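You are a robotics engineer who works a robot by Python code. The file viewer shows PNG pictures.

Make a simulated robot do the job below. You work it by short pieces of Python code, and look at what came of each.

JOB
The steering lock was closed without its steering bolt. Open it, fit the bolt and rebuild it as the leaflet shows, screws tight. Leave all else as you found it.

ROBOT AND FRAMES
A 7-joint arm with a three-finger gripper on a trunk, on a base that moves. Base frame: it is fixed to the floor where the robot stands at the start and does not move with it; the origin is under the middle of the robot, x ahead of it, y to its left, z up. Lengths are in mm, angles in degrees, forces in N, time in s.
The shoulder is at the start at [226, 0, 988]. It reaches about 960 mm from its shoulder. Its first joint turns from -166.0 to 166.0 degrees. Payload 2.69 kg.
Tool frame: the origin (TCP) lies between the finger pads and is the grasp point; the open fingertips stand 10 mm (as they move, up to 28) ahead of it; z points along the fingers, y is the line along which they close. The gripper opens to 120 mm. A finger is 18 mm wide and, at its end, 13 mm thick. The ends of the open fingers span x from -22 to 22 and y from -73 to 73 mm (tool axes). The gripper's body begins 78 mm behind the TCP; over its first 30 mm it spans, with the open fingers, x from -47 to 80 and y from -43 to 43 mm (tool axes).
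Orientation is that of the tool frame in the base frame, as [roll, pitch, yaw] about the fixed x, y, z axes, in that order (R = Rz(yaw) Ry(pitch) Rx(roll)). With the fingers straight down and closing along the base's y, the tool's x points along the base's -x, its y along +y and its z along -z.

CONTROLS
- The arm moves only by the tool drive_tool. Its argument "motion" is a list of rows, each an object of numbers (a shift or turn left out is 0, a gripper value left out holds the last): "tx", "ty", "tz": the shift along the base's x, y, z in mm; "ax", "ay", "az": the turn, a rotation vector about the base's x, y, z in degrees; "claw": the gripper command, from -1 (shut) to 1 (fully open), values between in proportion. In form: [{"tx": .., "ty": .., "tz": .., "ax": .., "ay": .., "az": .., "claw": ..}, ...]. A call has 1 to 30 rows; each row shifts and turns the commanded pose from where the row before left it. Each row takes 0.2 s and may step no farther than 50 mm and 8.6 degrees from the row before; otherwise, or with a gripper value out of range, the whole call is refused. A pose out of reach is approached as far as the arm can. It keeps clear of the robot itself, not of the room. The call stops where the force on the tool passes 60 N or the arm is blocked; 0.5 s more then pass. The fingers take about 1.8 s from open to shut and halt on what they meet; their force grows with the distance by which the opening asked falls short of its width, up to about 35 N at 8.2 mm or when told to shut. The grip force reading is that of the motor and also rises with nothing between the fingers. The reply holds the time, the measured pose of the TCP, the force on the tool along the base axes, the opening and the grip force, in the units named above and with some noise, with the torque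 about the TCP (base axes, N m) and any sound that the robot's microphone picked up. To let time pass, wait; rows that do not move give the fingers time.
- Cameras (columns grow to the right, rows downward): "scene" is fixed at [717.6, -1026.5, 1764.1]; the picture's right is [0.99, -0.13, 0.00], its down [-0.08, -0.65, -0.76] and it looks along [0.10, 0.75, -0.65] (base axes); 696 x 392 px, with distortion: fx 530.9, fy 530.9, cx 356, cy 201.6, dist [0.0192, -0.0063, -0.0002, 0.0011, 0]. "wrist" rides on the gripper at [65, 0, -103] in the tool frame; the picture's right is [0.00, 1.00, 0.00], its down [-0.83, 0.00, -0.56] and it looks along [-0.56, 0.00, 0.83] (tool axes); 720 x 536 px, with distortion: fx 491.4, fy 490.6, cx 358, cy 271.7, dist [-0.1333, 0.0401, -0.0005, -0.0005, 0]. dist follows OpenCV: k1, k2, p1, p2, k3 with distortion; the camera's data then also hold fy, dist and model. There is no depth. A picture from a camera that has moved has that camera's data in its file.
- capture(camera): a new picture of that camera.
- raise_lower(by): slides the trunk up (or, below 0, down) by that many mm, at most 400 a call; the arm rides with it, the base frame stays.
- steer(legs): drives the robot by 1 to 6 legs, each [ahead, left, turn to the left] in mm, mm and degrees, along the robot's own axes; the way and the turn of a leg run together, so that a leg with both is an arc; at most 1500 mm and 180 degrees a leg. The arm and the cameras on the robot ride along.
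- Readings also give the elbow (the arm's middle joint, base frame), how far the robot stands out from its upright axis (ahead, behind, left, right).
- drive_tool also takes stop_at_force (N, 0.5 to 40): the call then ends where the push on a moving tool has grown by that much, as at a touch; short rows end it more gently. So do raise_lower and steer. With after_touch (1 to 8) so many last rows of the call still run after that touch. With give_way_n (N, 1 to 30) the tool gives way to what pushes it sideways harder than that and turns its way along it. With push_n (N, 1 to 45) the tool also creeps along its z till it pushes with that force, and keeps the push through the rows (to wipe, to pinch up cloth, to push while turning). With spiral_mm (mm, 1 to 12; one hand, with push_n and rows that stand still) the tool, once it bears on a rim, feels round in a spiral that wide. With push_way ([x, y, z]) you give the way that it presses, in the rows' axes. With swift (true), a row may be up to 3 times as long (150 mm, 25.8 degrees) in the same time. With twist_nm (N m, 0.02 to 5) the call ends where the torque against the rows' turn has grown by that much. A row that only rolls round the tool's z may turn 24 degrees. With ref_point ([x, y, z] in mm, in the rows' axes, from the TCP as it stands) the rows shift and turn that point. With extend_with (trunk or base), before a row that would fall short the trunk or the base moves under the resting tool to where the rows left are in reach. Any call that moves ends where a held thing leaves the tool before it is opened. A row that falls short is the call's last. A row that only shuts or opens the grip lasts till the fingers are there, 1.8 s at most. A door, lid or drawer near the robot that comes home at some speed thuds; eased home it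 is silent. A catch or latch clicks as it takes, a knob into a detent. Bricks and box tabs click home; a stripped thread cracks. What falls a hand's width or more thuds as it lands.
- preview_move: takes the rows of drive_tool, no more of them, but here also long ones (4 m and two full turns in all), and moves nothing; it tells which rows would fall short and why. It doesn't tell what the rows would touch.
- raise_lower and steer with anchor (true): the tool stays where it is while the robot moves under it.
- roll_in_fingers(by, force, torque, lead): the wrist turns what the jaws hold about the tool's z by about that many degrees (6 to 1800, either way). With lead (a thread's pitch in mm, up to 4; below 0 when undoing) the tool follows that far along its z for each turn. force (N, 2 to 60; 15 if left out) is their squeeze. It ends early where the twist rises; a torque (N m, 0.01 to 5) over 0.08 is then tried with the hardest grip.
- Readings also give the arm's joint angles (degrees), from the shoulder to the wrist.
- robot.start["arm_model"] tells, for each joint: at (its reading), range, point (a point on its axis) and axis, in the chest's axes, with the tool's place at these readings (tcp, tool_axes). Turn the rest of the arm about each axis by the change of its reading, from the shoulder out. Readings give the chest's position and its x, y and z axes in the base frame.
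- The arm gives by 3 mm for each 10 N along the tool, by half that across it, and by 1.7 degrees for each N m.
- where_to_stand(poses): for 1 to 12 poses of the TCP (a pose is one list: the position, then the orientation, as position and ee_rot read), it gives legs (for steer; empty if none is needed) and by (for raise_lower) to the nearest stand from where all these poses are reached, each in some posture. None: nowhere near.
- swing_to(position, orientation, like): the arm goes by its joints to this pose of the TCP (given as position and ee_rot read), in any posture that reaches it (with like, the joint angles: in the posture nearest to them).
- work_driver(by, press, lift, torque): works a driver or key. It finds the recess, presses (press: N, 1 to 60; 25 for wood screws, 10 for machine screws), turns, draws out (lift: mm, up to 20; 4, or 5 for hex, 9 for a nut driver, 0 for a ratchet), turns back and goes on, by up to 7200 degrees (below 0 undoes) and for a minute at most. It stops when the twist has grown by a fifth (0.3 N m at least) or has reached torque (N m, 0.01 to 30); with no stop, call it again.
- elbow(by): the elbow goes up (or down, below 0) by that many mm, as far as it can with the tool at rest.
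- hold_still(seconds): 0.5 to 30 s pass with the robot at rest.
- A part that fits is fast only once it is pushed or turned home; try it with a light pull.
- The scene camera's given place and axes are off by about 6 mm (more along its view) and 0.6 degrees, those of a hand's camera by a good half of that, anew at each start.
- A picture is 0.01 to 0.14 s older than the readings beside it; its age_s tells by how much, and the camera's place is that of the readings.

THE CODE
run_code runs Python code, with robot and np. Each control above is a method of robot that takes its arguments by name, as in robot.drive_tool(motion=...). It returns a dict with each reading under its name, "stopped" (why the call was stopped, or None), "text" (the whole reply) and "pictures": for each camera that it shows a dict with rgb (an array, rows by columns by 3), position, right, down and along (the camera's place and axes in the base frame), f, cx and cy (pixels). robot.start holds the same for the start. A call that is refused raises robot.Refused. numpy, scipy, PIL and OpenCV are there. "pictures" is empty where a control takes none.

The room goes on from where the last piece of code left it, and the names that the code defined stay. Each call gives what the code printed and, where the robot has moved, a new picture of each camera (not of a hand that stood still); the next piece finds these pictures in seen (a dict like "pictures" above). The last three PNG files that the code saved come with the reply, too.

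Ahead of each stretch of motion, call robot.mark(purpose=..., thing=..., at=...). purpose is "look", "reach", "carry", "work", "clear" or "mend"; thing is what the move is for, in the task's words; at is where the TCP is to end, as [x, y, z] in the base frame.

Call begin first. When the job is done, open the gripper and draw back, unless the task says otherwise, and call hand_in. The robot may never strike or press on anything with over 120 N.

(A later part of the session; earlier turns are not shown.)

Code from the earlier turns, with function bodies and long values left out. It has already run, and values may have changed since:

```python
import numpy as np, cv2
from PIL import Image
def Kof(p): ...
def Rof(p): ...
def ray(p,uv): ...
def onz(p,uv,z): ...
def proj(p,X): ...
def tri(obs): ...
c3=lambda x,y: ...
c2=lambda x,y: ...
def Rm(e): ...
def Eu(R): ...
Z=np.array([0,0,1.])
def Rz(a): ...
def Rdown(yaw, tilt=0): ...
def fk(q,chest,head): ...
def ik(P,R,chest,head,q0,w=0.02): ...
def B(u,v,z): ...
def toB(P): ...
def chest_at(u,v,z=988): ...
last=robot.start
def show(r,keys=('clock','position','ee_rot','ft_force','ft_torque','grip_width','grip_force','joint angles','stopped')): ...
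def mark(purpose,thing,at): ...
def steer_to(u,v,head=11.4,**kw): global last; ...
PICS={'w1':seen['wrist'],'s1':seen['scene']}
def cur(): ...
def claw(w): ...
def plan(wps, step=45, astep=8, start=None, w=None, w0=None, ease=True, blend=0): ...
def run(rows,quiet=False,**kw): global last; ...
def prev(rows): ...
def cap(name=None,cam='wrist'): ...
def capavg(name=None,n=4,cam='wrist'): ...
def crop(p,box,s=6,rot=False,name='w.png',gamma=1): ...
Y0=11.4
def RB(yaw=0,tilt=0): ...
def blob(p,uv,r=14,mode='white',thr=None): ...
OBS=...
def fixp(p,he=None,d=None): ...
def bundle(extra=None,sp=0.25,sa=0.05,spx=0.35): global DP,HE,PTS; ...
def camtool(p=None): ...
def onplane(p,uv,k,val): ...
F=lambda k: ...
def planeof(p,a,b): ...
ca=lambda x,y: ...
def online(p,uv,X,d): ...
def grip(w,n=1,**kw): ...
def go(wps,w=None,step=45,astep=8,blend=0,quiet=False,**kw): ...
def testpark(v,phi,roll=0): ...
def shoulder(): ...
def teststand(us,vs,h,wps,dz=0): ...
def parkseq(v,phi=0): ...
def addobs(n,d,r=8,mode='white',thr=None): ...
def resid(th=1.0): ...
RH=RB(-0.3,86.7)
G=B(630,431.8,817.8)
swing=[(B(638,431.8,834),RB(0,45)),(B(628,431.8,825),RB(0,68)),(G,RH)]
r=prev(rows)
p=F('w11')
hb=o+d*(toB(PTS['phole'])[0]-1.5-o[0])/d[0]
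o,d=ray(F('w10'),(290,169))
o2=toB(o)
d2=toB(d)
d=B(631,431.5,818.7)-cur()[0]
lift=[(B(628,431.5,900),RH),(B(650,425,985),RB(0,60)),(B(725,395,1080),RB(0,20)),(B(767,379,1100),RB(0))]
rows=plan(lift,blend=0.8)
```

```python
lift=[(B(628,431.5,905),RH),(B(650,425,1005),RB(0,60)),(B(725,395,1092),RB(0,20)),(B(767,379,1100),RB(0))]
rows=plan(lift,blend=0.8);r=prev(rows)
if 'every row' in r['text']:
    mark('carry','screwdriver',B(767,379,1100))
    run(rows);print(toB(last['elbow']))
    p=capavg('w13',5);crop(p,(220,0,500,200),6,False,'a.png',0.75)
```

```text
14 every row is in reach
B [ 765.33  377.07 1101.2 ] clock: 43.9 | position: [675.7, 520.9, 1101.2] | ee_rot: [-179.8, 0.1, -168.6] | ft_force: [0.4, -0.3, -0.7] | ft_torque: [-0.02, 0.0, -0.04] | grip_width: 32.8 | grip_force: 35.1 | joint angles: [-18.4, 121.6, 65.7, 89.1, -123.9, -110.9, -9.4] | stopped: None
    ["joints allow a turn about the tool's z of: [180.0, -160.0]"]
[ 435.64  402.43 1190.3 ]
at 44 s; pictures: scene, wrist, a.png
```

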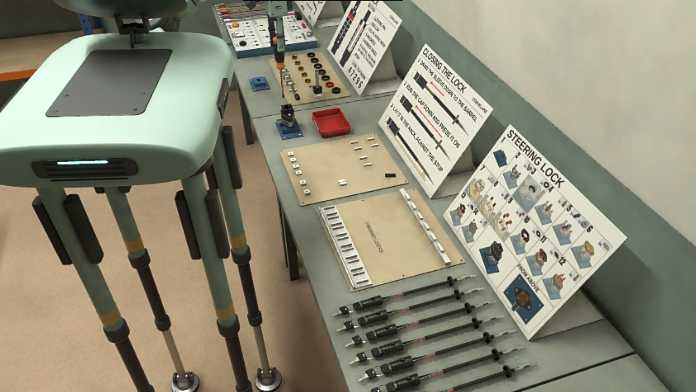

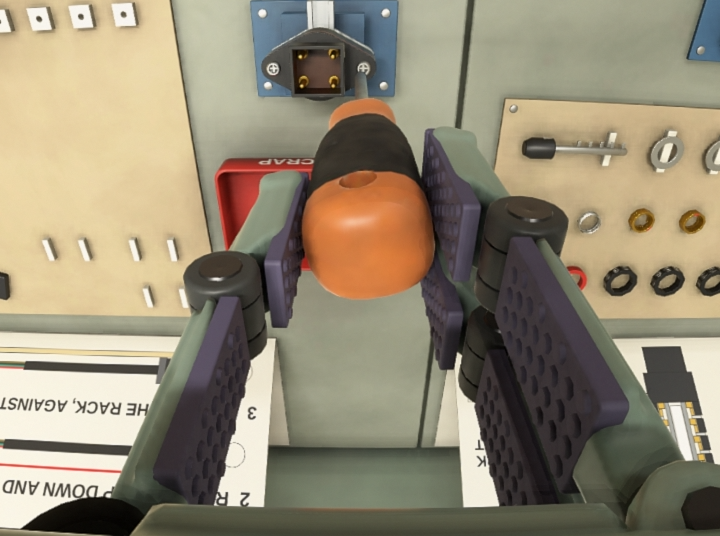

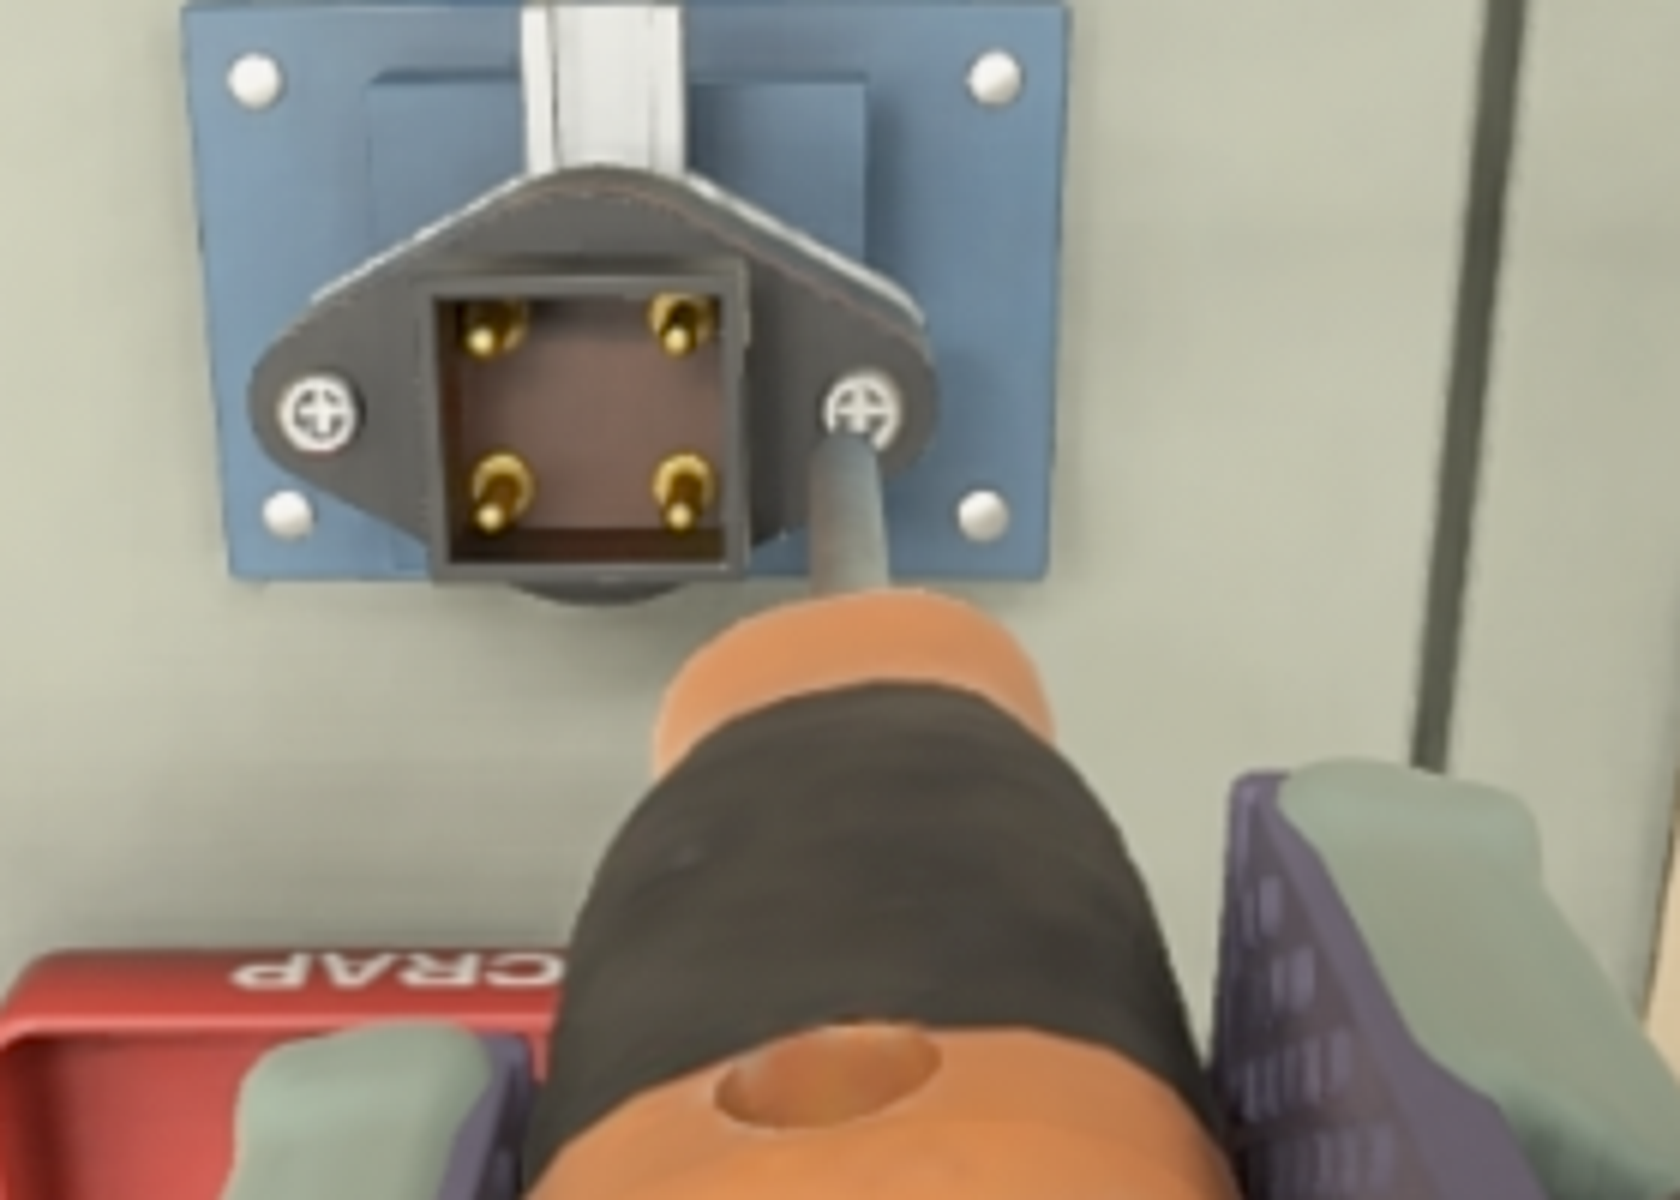

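```python
cc=lambda x,y,x0=220,y0=0,s=6:(x0+x/s-.5+.5/s,y0+y/s-.5+.5/s)
addobs('sR',{'w13':cc(318,413)},mode=None)
addobs('sL',{'w5':cc(1091,581,85,0),'w6':(277,83.5),'w13':cc(861,409)},mode=None)
addobs('f1',{'w13':cc(255,81)},8);addobs('f3',{'w13':cc(983,515)},8)
addobs('h1',{'w13':(123.5,14)},5,'dark');addobs('h2',{'w13':(81,16)},5,'dark');addobs('h3',{'w13':(39,18)},5,'dark')
for n,uv in {'r1':(173,251),'r2':(137,251),'r3':(85.5,251),'r4':(49,251)}.items(): OBS[n]['w13']=blob(PICS['w13'],uv,16,'white',25)[0]
bundle();resid()
for n in ['f1','f3','sR','sL','r1','s3','h1']: print(n,toB(PTS[n]))
print(onplane(camtool(),cc(845,432),2,191.5),onplane(camtool(),cc(845,432),2,182))
print('handle',onplane(camtool(),(368.5,235),2,0),onplane(camtool(),cc(856,740),2,85),onplane(camtool(),cc(850,590),2,130))
crop(PICS['w13'],(345,55,380,100),24,False,'a.png',0.75)
```

```text
HE [-2.36  2.46 -0.72 -0.24  0.28 -0.13] sd [0.55 0.83 1.05 0.06 0.07 0.05] rms 0.7967999562327577 max 6.947198402447482
r2 w13 [-2.43 -0.84]
f1 [739.79 304.11 807.12]
f3 [793.49 395.91 807.64]
sR [767.17 320.53 877.38]
sL [766.55 378.95 877.99]
r1 [945.26 199.33 813.65]
s3 [1024.3   227.92  807.48]
h1 [737.72 199.64 813.14]
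[  3.65   0.17 191.5 ] [  5.56   0.08 182.  ]
handle [3.41 0.79 0.  ] [ 5.45  0.11 85.  ] [  3.84   0.12 130.  ]
at 44 s; pictures: a.png
```

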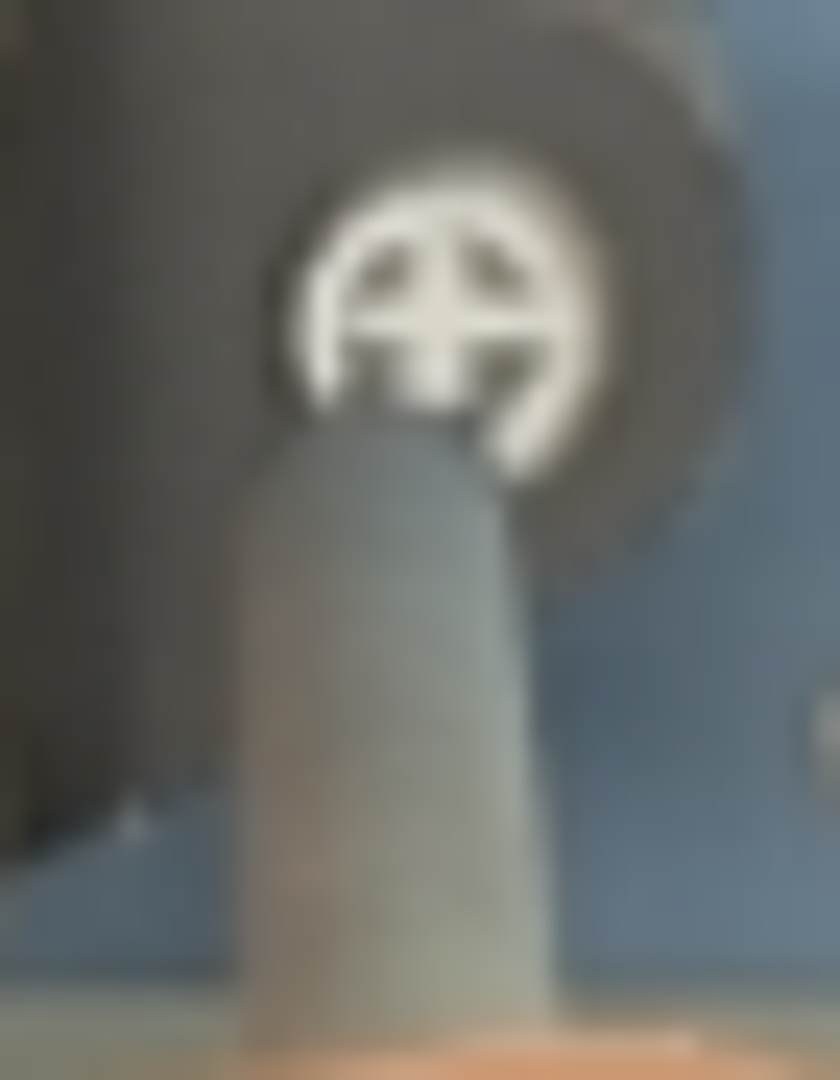

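```python
del OBS['r2']['w13'];bundle()
TIP=np.array([2.0,0.15,196.5])
SL=B(766.8,378.9,877.6);SR=B(767.1,320.6,877.6)
Pt=SL+Z*6-RB(0)@TIP
mark('work','left screw',Pt)
go([(Pt,RB(0))],step=15)
p=capavg('w14',3);crop(p,(300,30,420,120),10,False,'a.png',0.75)
P,R=cur();print('tip',toB(P+R@TIP),'screw',toB(onz(F('w14'),blob(p,proj(F('w14'),SR)[0],9,'white',60)[0],877.6)))
```

```text
HE [-2.33  2.62 -0.66 -0.24  0.27 -0.13] sd [0.55 0.83 1.05 0.06 0.07 0.05] rms 0.5784334628989078 max 2.326835762956827
B [ 769.16  378.84 1079.5 ] clock: 44.8 | position: [679.1, 523.4, 1079.5] | ee_rot: [-179.7, 0.0, -168.6] | ft_force: [-0.3, 1.1, -1.3] | ft_torque: [0.02, 0.02, 0.02] | grip_width: 32.8 | grip_force: 34.8 | joint angles: [-18.5, 119.7, 66.8, 91.4, -122.6, -109.3, -10.1] | stopped: None
    ["joints allow a turn about the tool's z of: [180.0, -160.0]"]
tip [767.16 377.97 883.  ] screw [767.18 320.89 877.6 ]
at 45 s; pictures: scene, wrist, a.png
```

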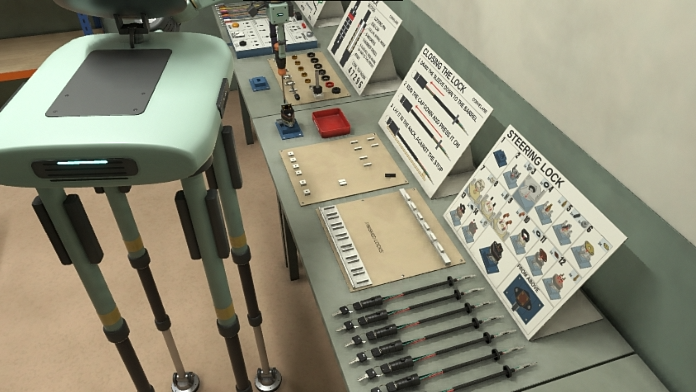

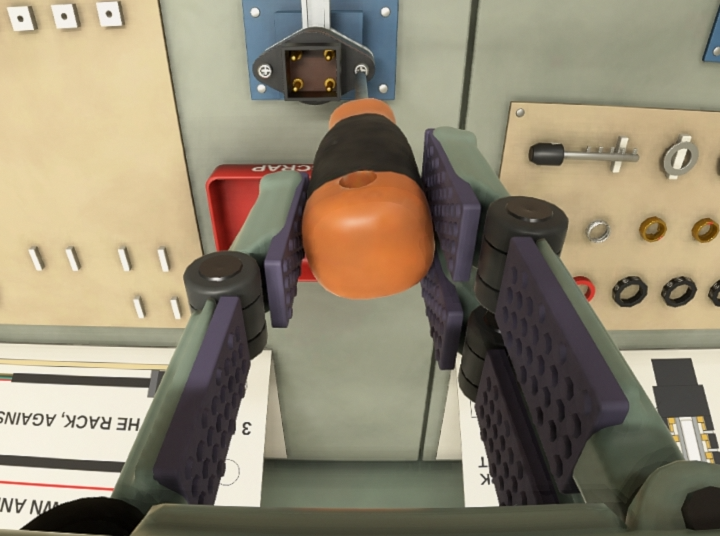

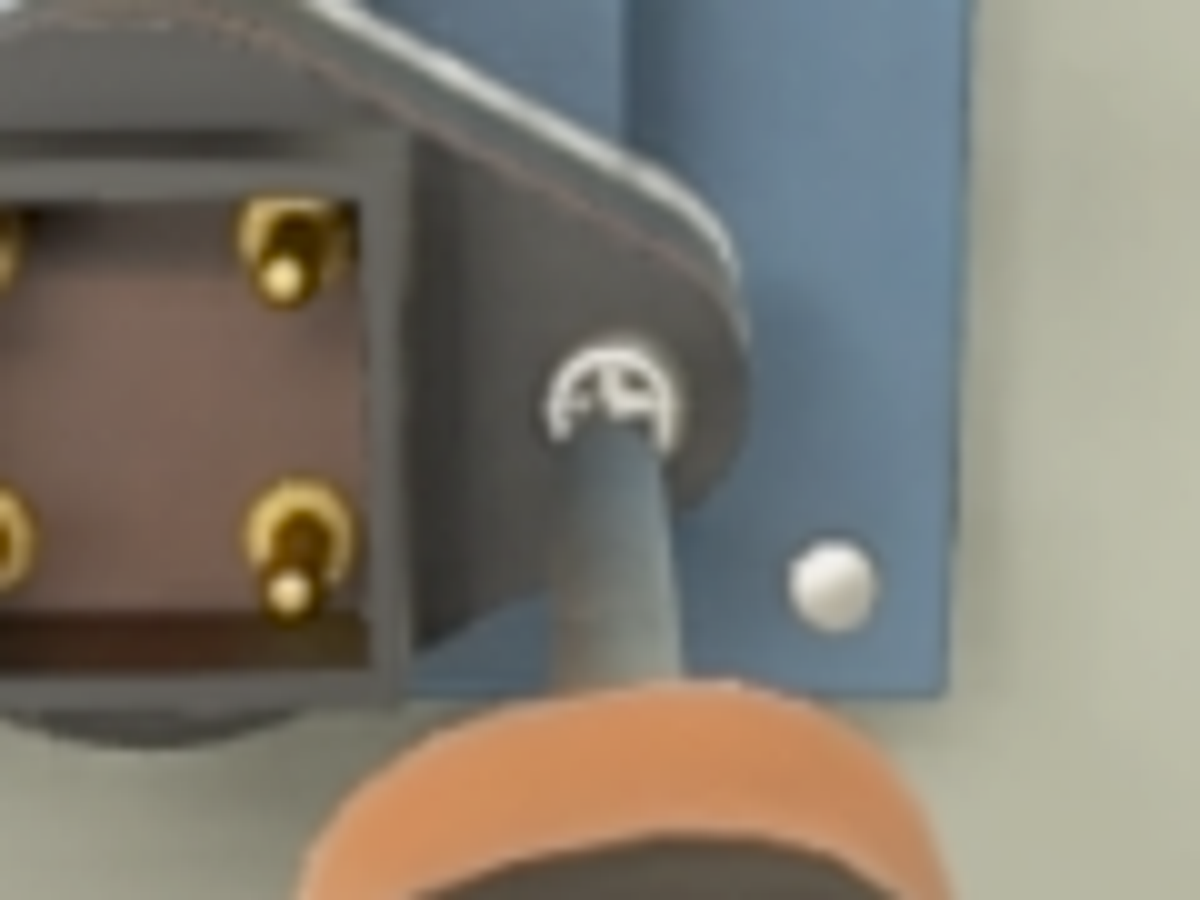

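```python
def drv(**kw):
    global last
    last=robot.work_driver(**kw);show(last);P,R=cur();print('tip',toB(P+R@TIP),'z',toB(R[:,2]*57.3));return last
drv(by=-1080,press=10,lift=4)
p=capavg('w15',3);crop(p,(240,0,480,160),6,False,'a.png',0.75)
```

```text
B [ 764.03  386.31 1072.7 ] clock: 106.3 | position: [672.6, 529.7, 1072.7] | ee_rot: [179.5, -0.1, -40.5] | ft_force: [-0.2, -0.2, -0.5] | ft_torque: [-0.03, 0.0, 0.01] | grip_width: 32.8 | grip_force: 34.6 | joint angles: [-22.1, 124.6, 71.7, 92.2, -126.8, -103.9, -133.6] | stopped: None
    ['turned: -191.0']
tip [764.01 383.31 876.21] z [ -0.33  -0.39 -57.3 ]
at 106 s; pictures: scene, wrist, a.png
```

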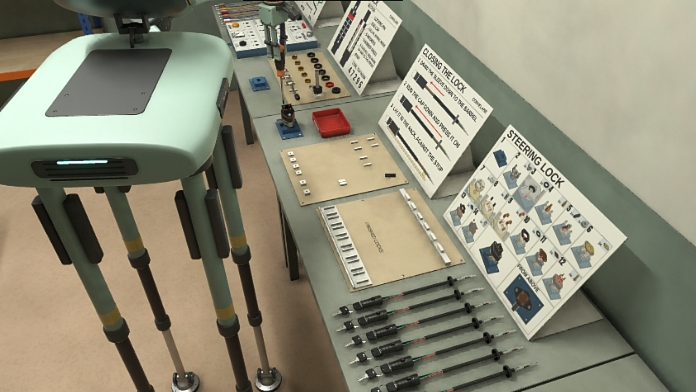

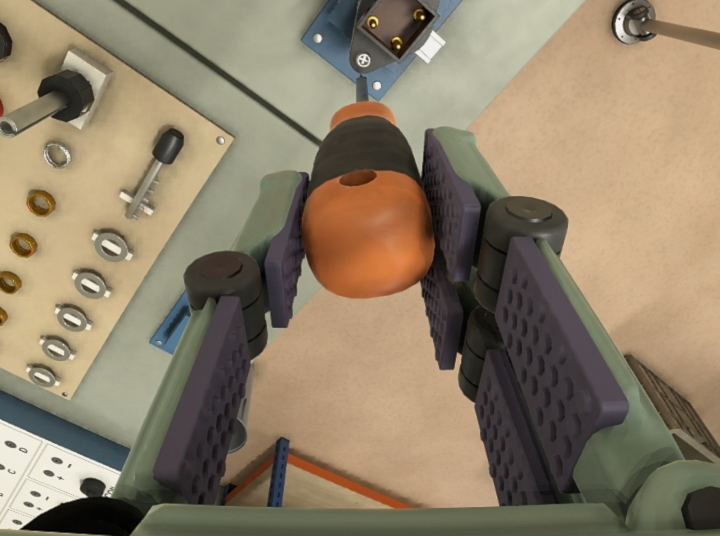

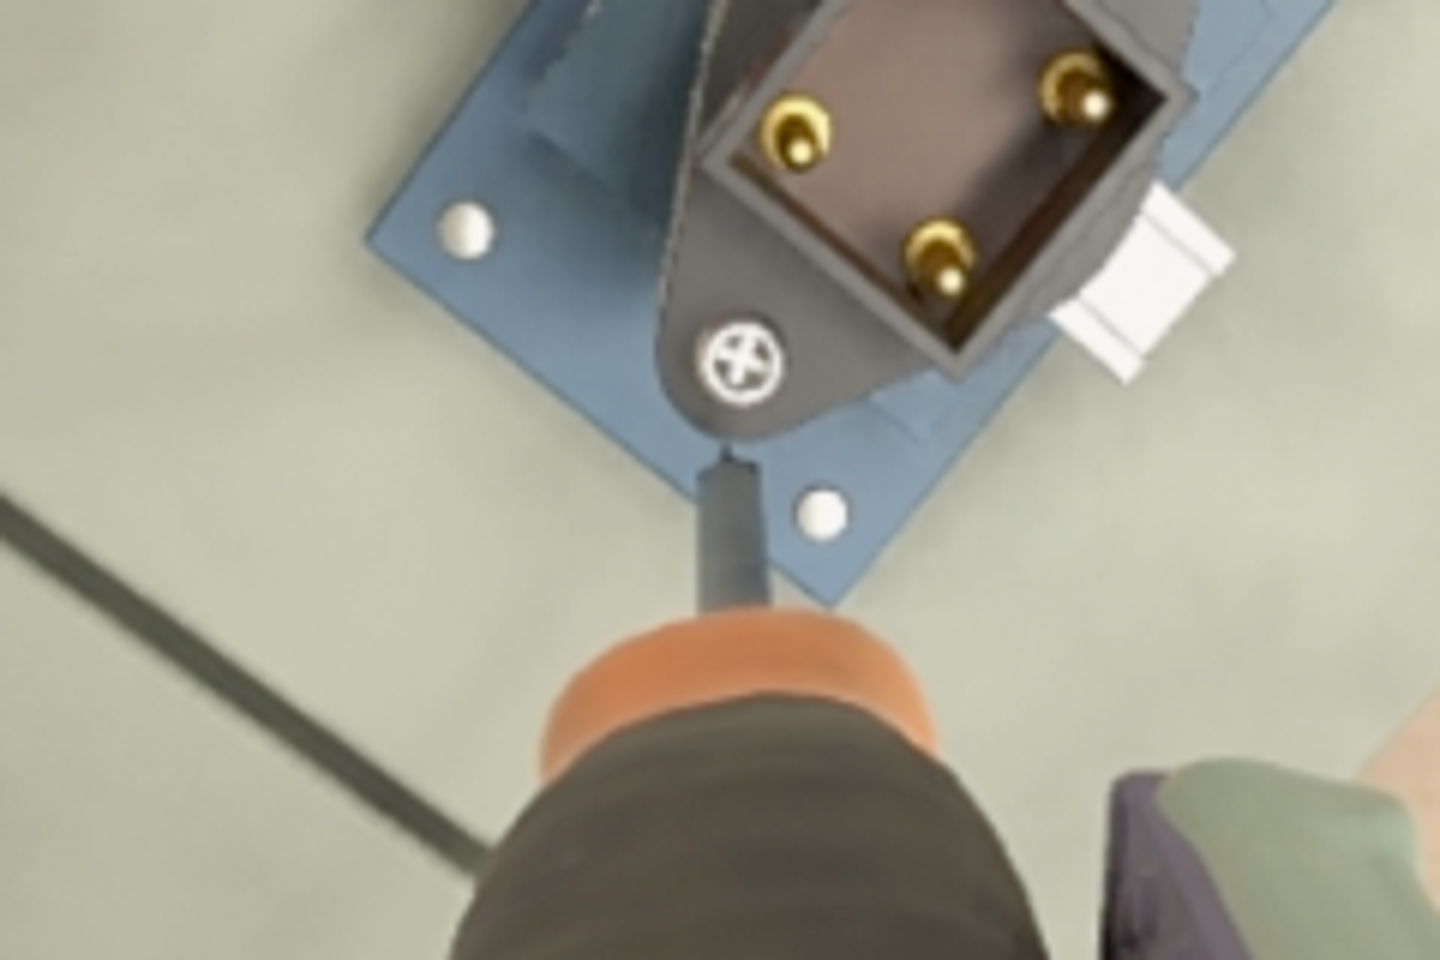

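```python
print(last['text'])
crop(PICS['w15'],(345,45,380,105),20,False,'a.png',0.8)
for a,b in (('w13','w15'),):
    A_=PICS[a]['rgb'].astype(int);B_=PICS[b]['rgb'].astype(int)
    im=np.concatenate([PICS[a]['rgb'][60:320,280:460],PICS[b]['rgb'][60:320,280:460]],1)
Image.fromarray(im).resize((1440,1040),Image.BICUBIC).save('b.png')
print(onplane(camtool(),(361.2,77.9),2,182))
print('screw',toB(onz(F('w15'),cc(741,362,240,0),877.6)),'f3',toB(onz(F('w15'),cc(466,231,240,0),807.3)),toB(PTS['f3']))
```

```text
clock: 106.3
position: [672.6, 529.7, 1072.7]
ee_rot: [179.5, -0.1, -40.5]
ft_force: [-0.2, -0.2, -0.5]
ft_torque: [-0.03, 0.0, 0.01]
grip_width: 32.8
grip_force: 34.6
joint angles: [-22.1, 124.6, 71.7, 92.2, -126.8, -103.9, -133.6]
elbow: [334.0, 467.4, 1204.1]
trunk travel left (down, up): [-566.0, 47.0]
robot x, y, heading: [375.5, -42.6, 86.3]
stands out: [641.0, 306.0, 306.0, 334.0]
chest position: [387.4, 81.9, 987.9]
chest axes: [[0.0663, 0.9978, 0.0], [-0.9978, 0.0663, 0.0], [0.0, 0.0, 1.0]]
turned: -191.0
[  1.91   0.54 182.  ]
screw [767.92 377.36 877.6 ] f3 [793.79 394.53 807.3 ] [793.6  395.91 807.7 ]
at 106 s; pictures: a.png, b.png
```

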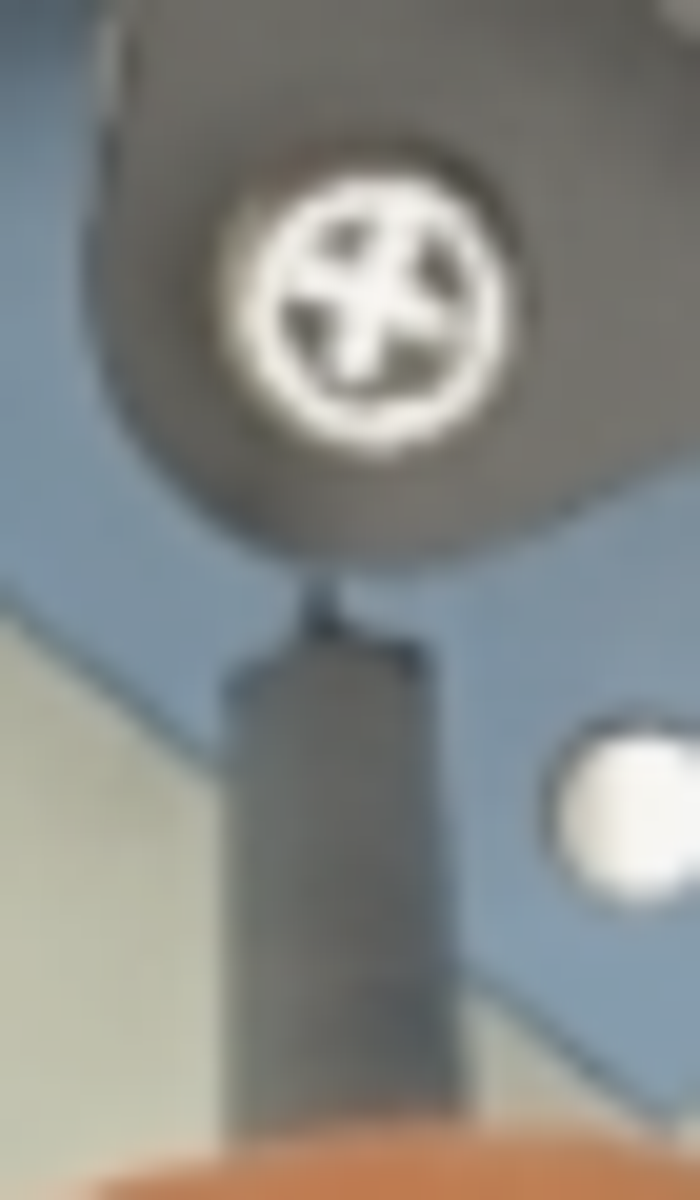

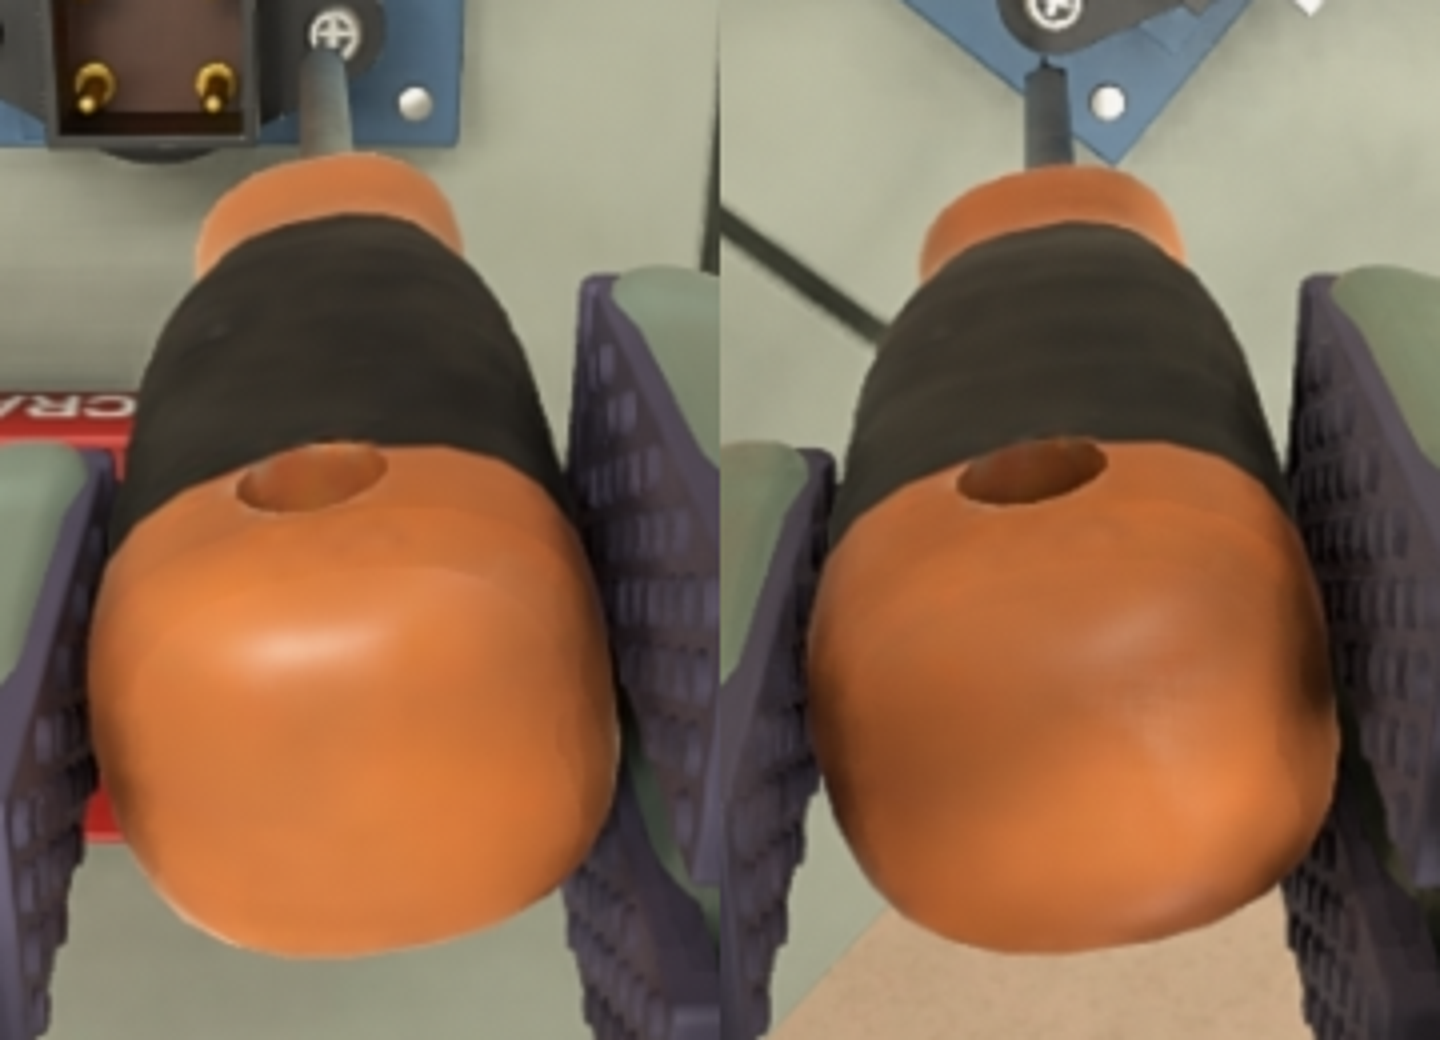

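```python
addobs('f3',{'w15':cc(466,231,240,0)},8);addobs('f2',{'w15':cc(821,515,240,0),'w13':cc(995,77),'w14':(384.5,12),'w10':(279.5,311)},8)
addobs('f3',{'w14':(383,88)},8);addobs('f1',{'w14':(254,13)},8)
bundle();resid()
for n in ['f1','f2','f3','sR','sL']: print(n,toB(PTS[n]))
print(toB(onz(F('w15'),(363.3,60.1),877.9)),toB(onz(F('w13'),OBS['sL']['w13'],877.6)))
print(onplane(camtool(),(361.1,76.8),2,182),onplane(camtool(),(360.5,73.5),2,195))
mark('mend','left screw',B(767,378.5,1080))
last=robot.raise_lower(by=40);show(last)
```

```text
HE [-3.02  2.93 -0.83 -0.25  0.29 -0.13] sd [0.43 0.8  1.05 0.06 0.07 0.04] rms 0.5916739916866072 max 2.9995824016392754
f1 w0 [-1.05  0.46]
f1 [740.04 303.4  807.52]
f2 [739.62 395.22 807.07]
f3 [793.5  395.22 808.2 ]
sR [767.39 319.95 877.91]
sL [766.63 378.39 879.16]
[768.06 377.93 877.9 ] [766.57 377.56 877.6 ]
[  2.2   -0.11 182.  ] [  1.37  -0.34 195.  ]
B [ 765.36  386.85 1111.8 ] clock: 107.5 | position: [673.8, 530.5, 1111.8] | ee_rot: [179.5, -0.1, -40.5] | ft_force: [-0.3, -0.7, -0.7] | ft_torque: [-0.02, 0.02, 0.01] | grip_width: 32.8 | grip_force: 34.8 | joint angles: [-21.7, 123.6, 71.0, 92.3, -126.0, -104.6, -134.3] | stopped: None
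at 107 s; pictures: scene, wrist
```

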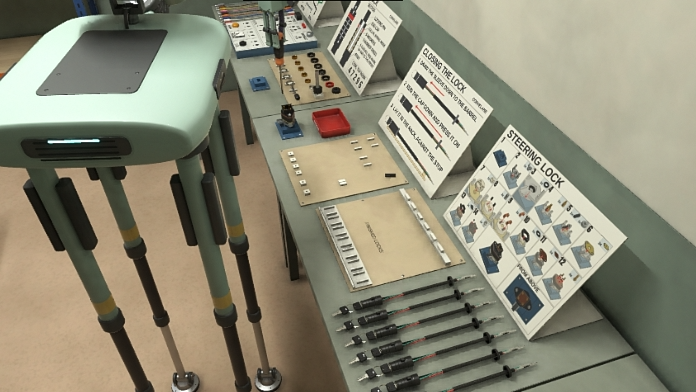

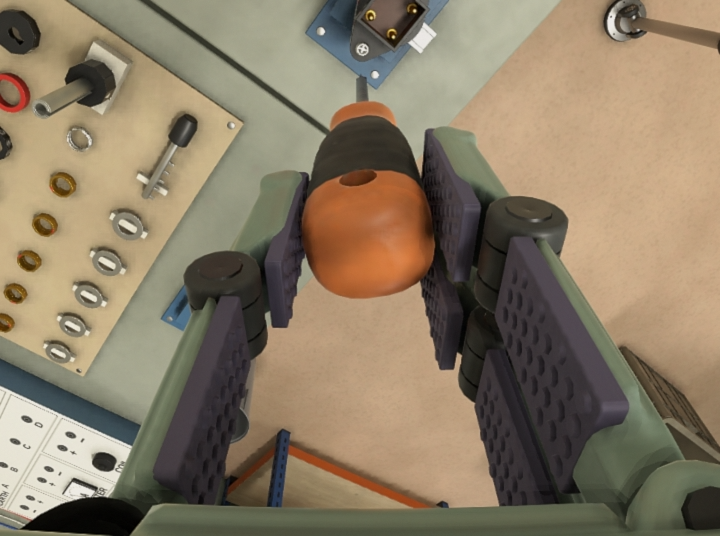

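```python
TIP=np.array([-1.0,-0.2,196.5]);SL=B(767.3,378.2,878.2);SR=B(767.4,320.0,878.0)
def yawrel():
    R=cur()[1];return (np.degrees(np.arctan2(-R[1,0],-R[0,0]))-Y0+180)%360-180
def tipw(): P,R=cur();return P+R@TIP
def rollto(tipP,yaw,**kw):
    y0=yawrel();P0=cur()[0];P1=tipP-RB(yaw)@TIP;n=max(1,int(np.ceil(abs(yaw-y0)/80)))
    wps=[(P0+(P1-P0)*(i/n),RB(y0+(yaw-y0)*i/n)) for i in range(1,n+1)]
    return run(plan(wps,astep=22,step=20),swift=True,**kw)
def tipview(name='a.png',key=None,mk=None):
    p=capavg(key,3);im=crop(p,(320,35,400,115),10,False,None,0.8)
    if mk is not None:
        from PIL import ImageDraw
        d=ImageDraw.Draw(im);uv=proj(fixp(p),mk)[0];x,y=(uv[0]+.5-320)*10,(uv[1]+.5-35)*10;d.line([x-8,y,x+8,y],fill='red');d.line([x,y-8,x,y+8],fill='red')
    if name: im.save(name)
    return im
rollto(SL+Z*5,-77)
print('tip',toB(tipw()),yawrel());tipview(mk=SL)
```

```text
B [ 767.68  378.63 1079.3 ] clock: 110.1 | position: [677.7, 522.9, 1079.3] | ee_rot: [-179.8, 0.3, 114.5] | ft_force: [0.4, -0.2, -1.4] | ft_torque: [-0.02, 0.02, 0.02] | grip_width: 32.8 | grip_force: 34.7 | joint angles: [-18.0, 112.3, 65.1, 97.1, -117.2, -109.9, 62.8] | stopped: None
    ["joints allow a turn about the tool's z of: [110.0, -240.0]"]
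tip [767.28 376.45 882.81] -76.9
at 110 s; pictures: scene, wrist, a.png
```

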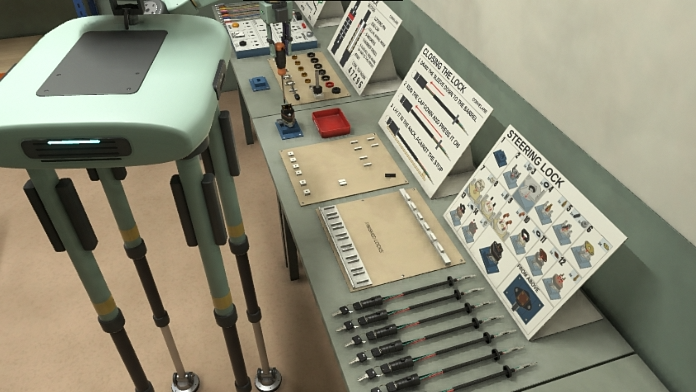

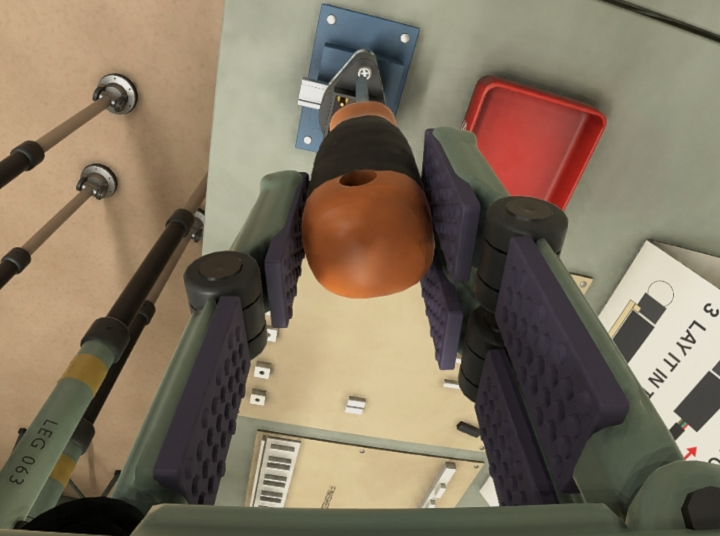

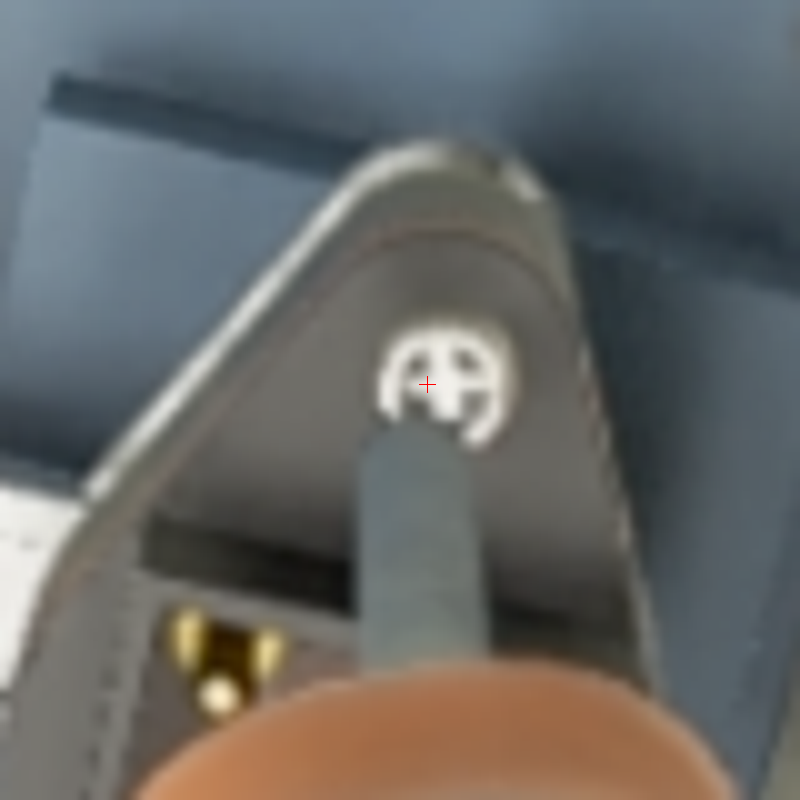

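```python
def row(d,**kw): return dict(tx=float(d[0]),ty=float(d[1]),tz=float(d[2]),**kw)
def aim_err(uv,zhead):
    P,R=cur();s=onplane(camtool(),uv,2,P[2]-zhead);e=R@np.array([s[0]-TIP[0],s[1]-TIP[1],0]);return e
e=aim_err((363.7,73.3),878.2);print(toB(e))
mark('work','left screw',B(768,378.5,1072))
run([row(e-Z*2)]+[dict(tz=-2)]*5,stop_at_force=4)
print('tip',toB(tipw()));tipview(mk=SL)
```

```text
[ 1.51  1.63 -0.01]
B [ 768.9  379.1 1068.5] clock: 112.0 | position: [678.8, 523.6, 1068.5] | ee_rot: [-179.7, 0.6, 114.3] | ft_force: [-0.4, 0.0, 1.9] | ft_torque: [-0.13, -0.03, 0.01] | grip_width: 32.8 | grip_force: 34.6 | joint angles: [-18.0, 111.1, 65.7, 97.8, -116.4, -109.4, 62.7] | stopped: stopped in row 6: the force on the tool changed by as much as was asked; the commanded pose now lies on the row's line, as far along as the tool got
    ["joints allow a turn about the tool's z of: [110.0, -240.0]", "stopped in row 6: the force on the tool changed by as much as was asked; the commanded pose now lies on the row's line, as far along as the tool got"]
tip [768.39 375.85 872.02]
at 112 s; pictures: scene, wrist, a.png
```

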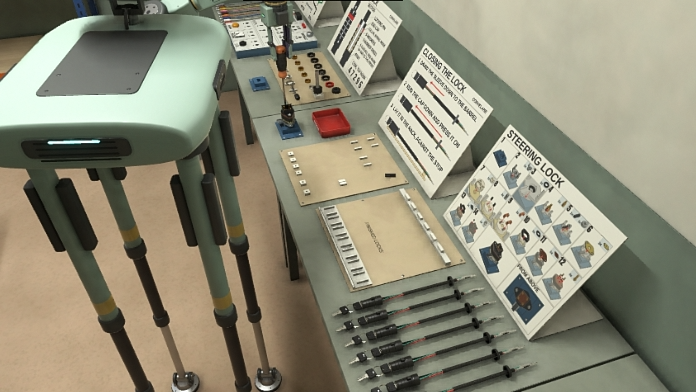

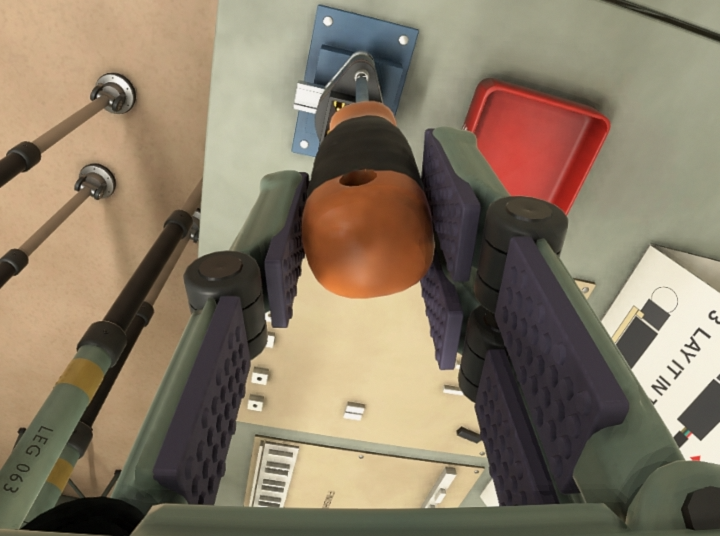

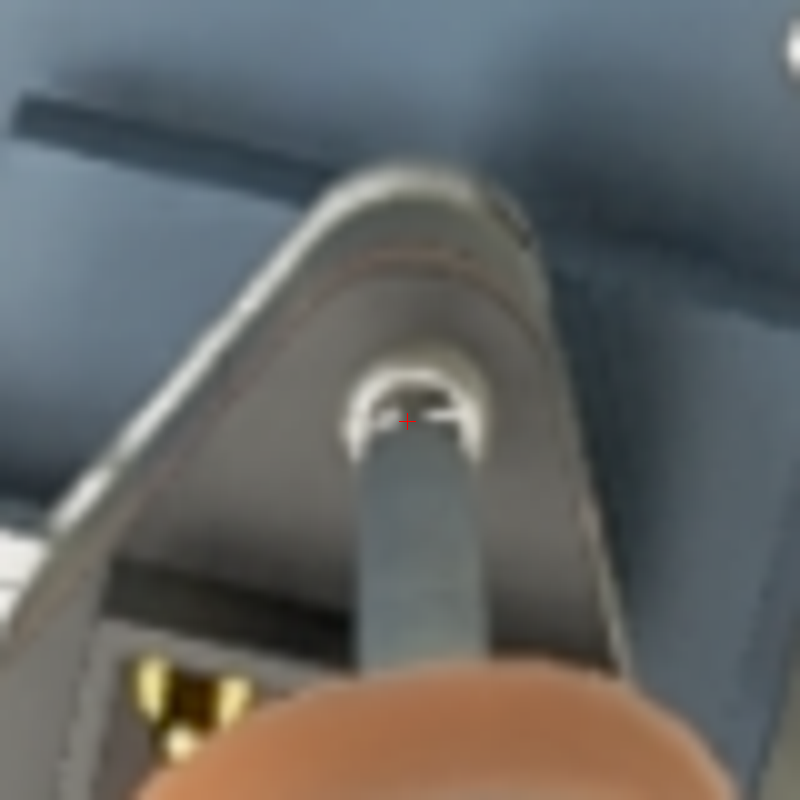

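```python
def stroke(deg,push=6,pre=None,**kw):
    n=int(np.ceil(abs(deg)/23));rows=[dict(az=deg/n)]*n
    if pre is not None: rows=[row(pre)]+rows
    return run(rows,push_n=push,**kw)
stroke(212,6,pre=np.array([0.2,-0.9,-0.5]))
print('tip',toB(tipw()),yawrel());tipview(mk=SL)
```

```text
B [ 767.94  378.89 1069.3 ] clock: 115.0 | position: [677.9, 523.2, 1069.3] | ee_rot: [-179.6, 0.5, -34.1] | ft_force: [-0.6, -0.4, 6.0] | ft_torque: [-0.03, 0.01, -0.03] | grip_width: 32.8 | grip_force: 34.9 | joint angles: [-23.6, 125.0, 75.5, 98.8, -126.5, -96.7, -141.7] | stopped: None
    ["joints allow a turn about the tool's z of: [320.0, -30.0]"]
tip [767.16 381.92 872.82] 134.5
at 115 s; pictures: scene, wrist, a.png
```

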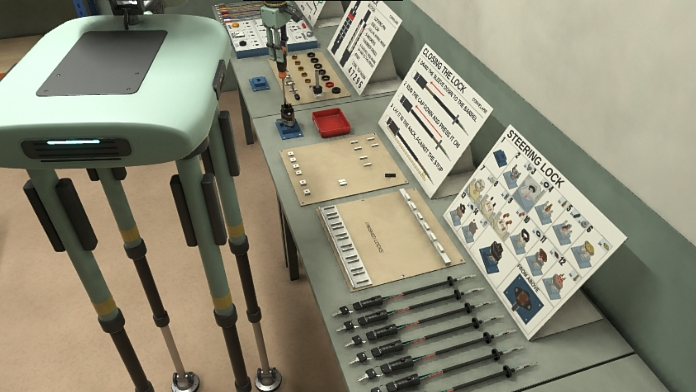

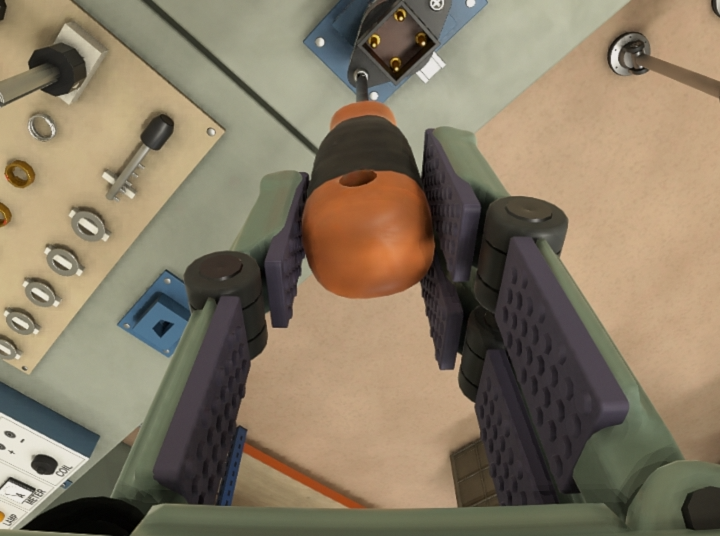

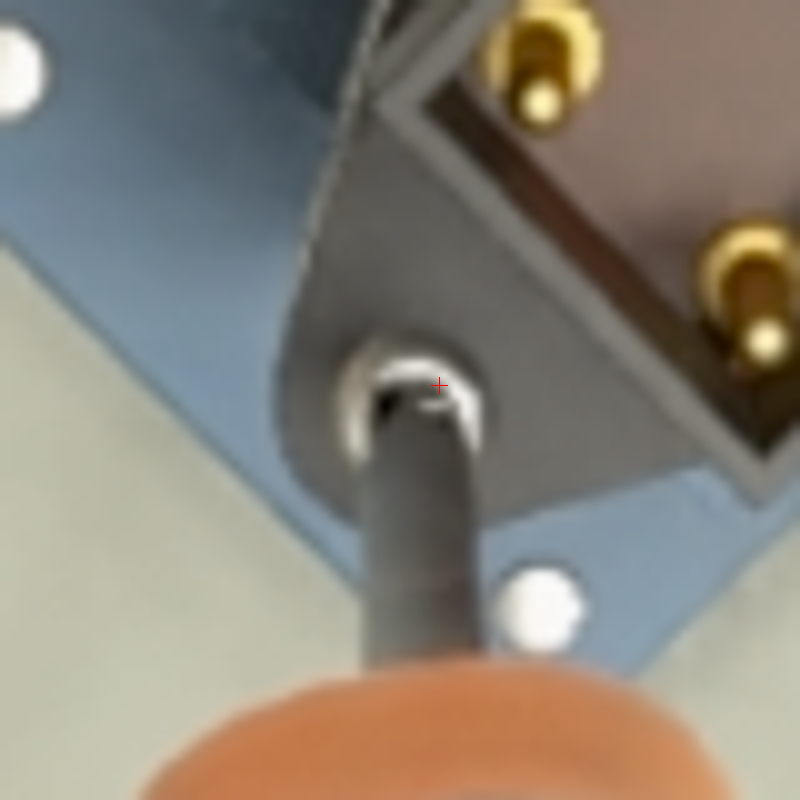

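```python
p=capavg('w16',5);q=fixp(p)
for n in ('f2','f3'):
    uv0=proj(q,PTS[n])[0];uv=blob(p,uv0+[-1,2],9)[0];print(n,uv0,uv,toB(onz(q,uv,PTS[n][2]))-toB(PTS[n]))
print('sR',proj(q,SR),toB(onz(q,(436.5,3.5),878)),'sL',toB(onz(q,(361,76.8),879)))
for i in range(4):
    pp=cap();print(toB(pp['position']),toB(pp['along'])*57.3)
crop(p,(290,0,490,120),8,False,'a.png',0.8)
```

```text
f2 [372.76  95.92] [373.97  95.6 ] [-0.46 -0.79  0.  ]
f3 [319.11  41.98] [320.33  41.89] [-0.56 -0.64  0.  ]
sR [[439.7   -2.34]] [766.34 323.22 878.  ] sL [766.89 380.59 879.  ]
[ 812.44  331.96 1170.7 ] [-22.54  23.03 -47.38]
[ 812.44  331.96 1170.7 ] [-22.54  23.03 -47.38]
[ 812.44  331.96 1170.7 ] [-22.54  23.03 -47.38]
[ 812.44  331.96 1170.7 ] [-22.54  23.03 -47.38]
at 115 s; pictures: a.png
```

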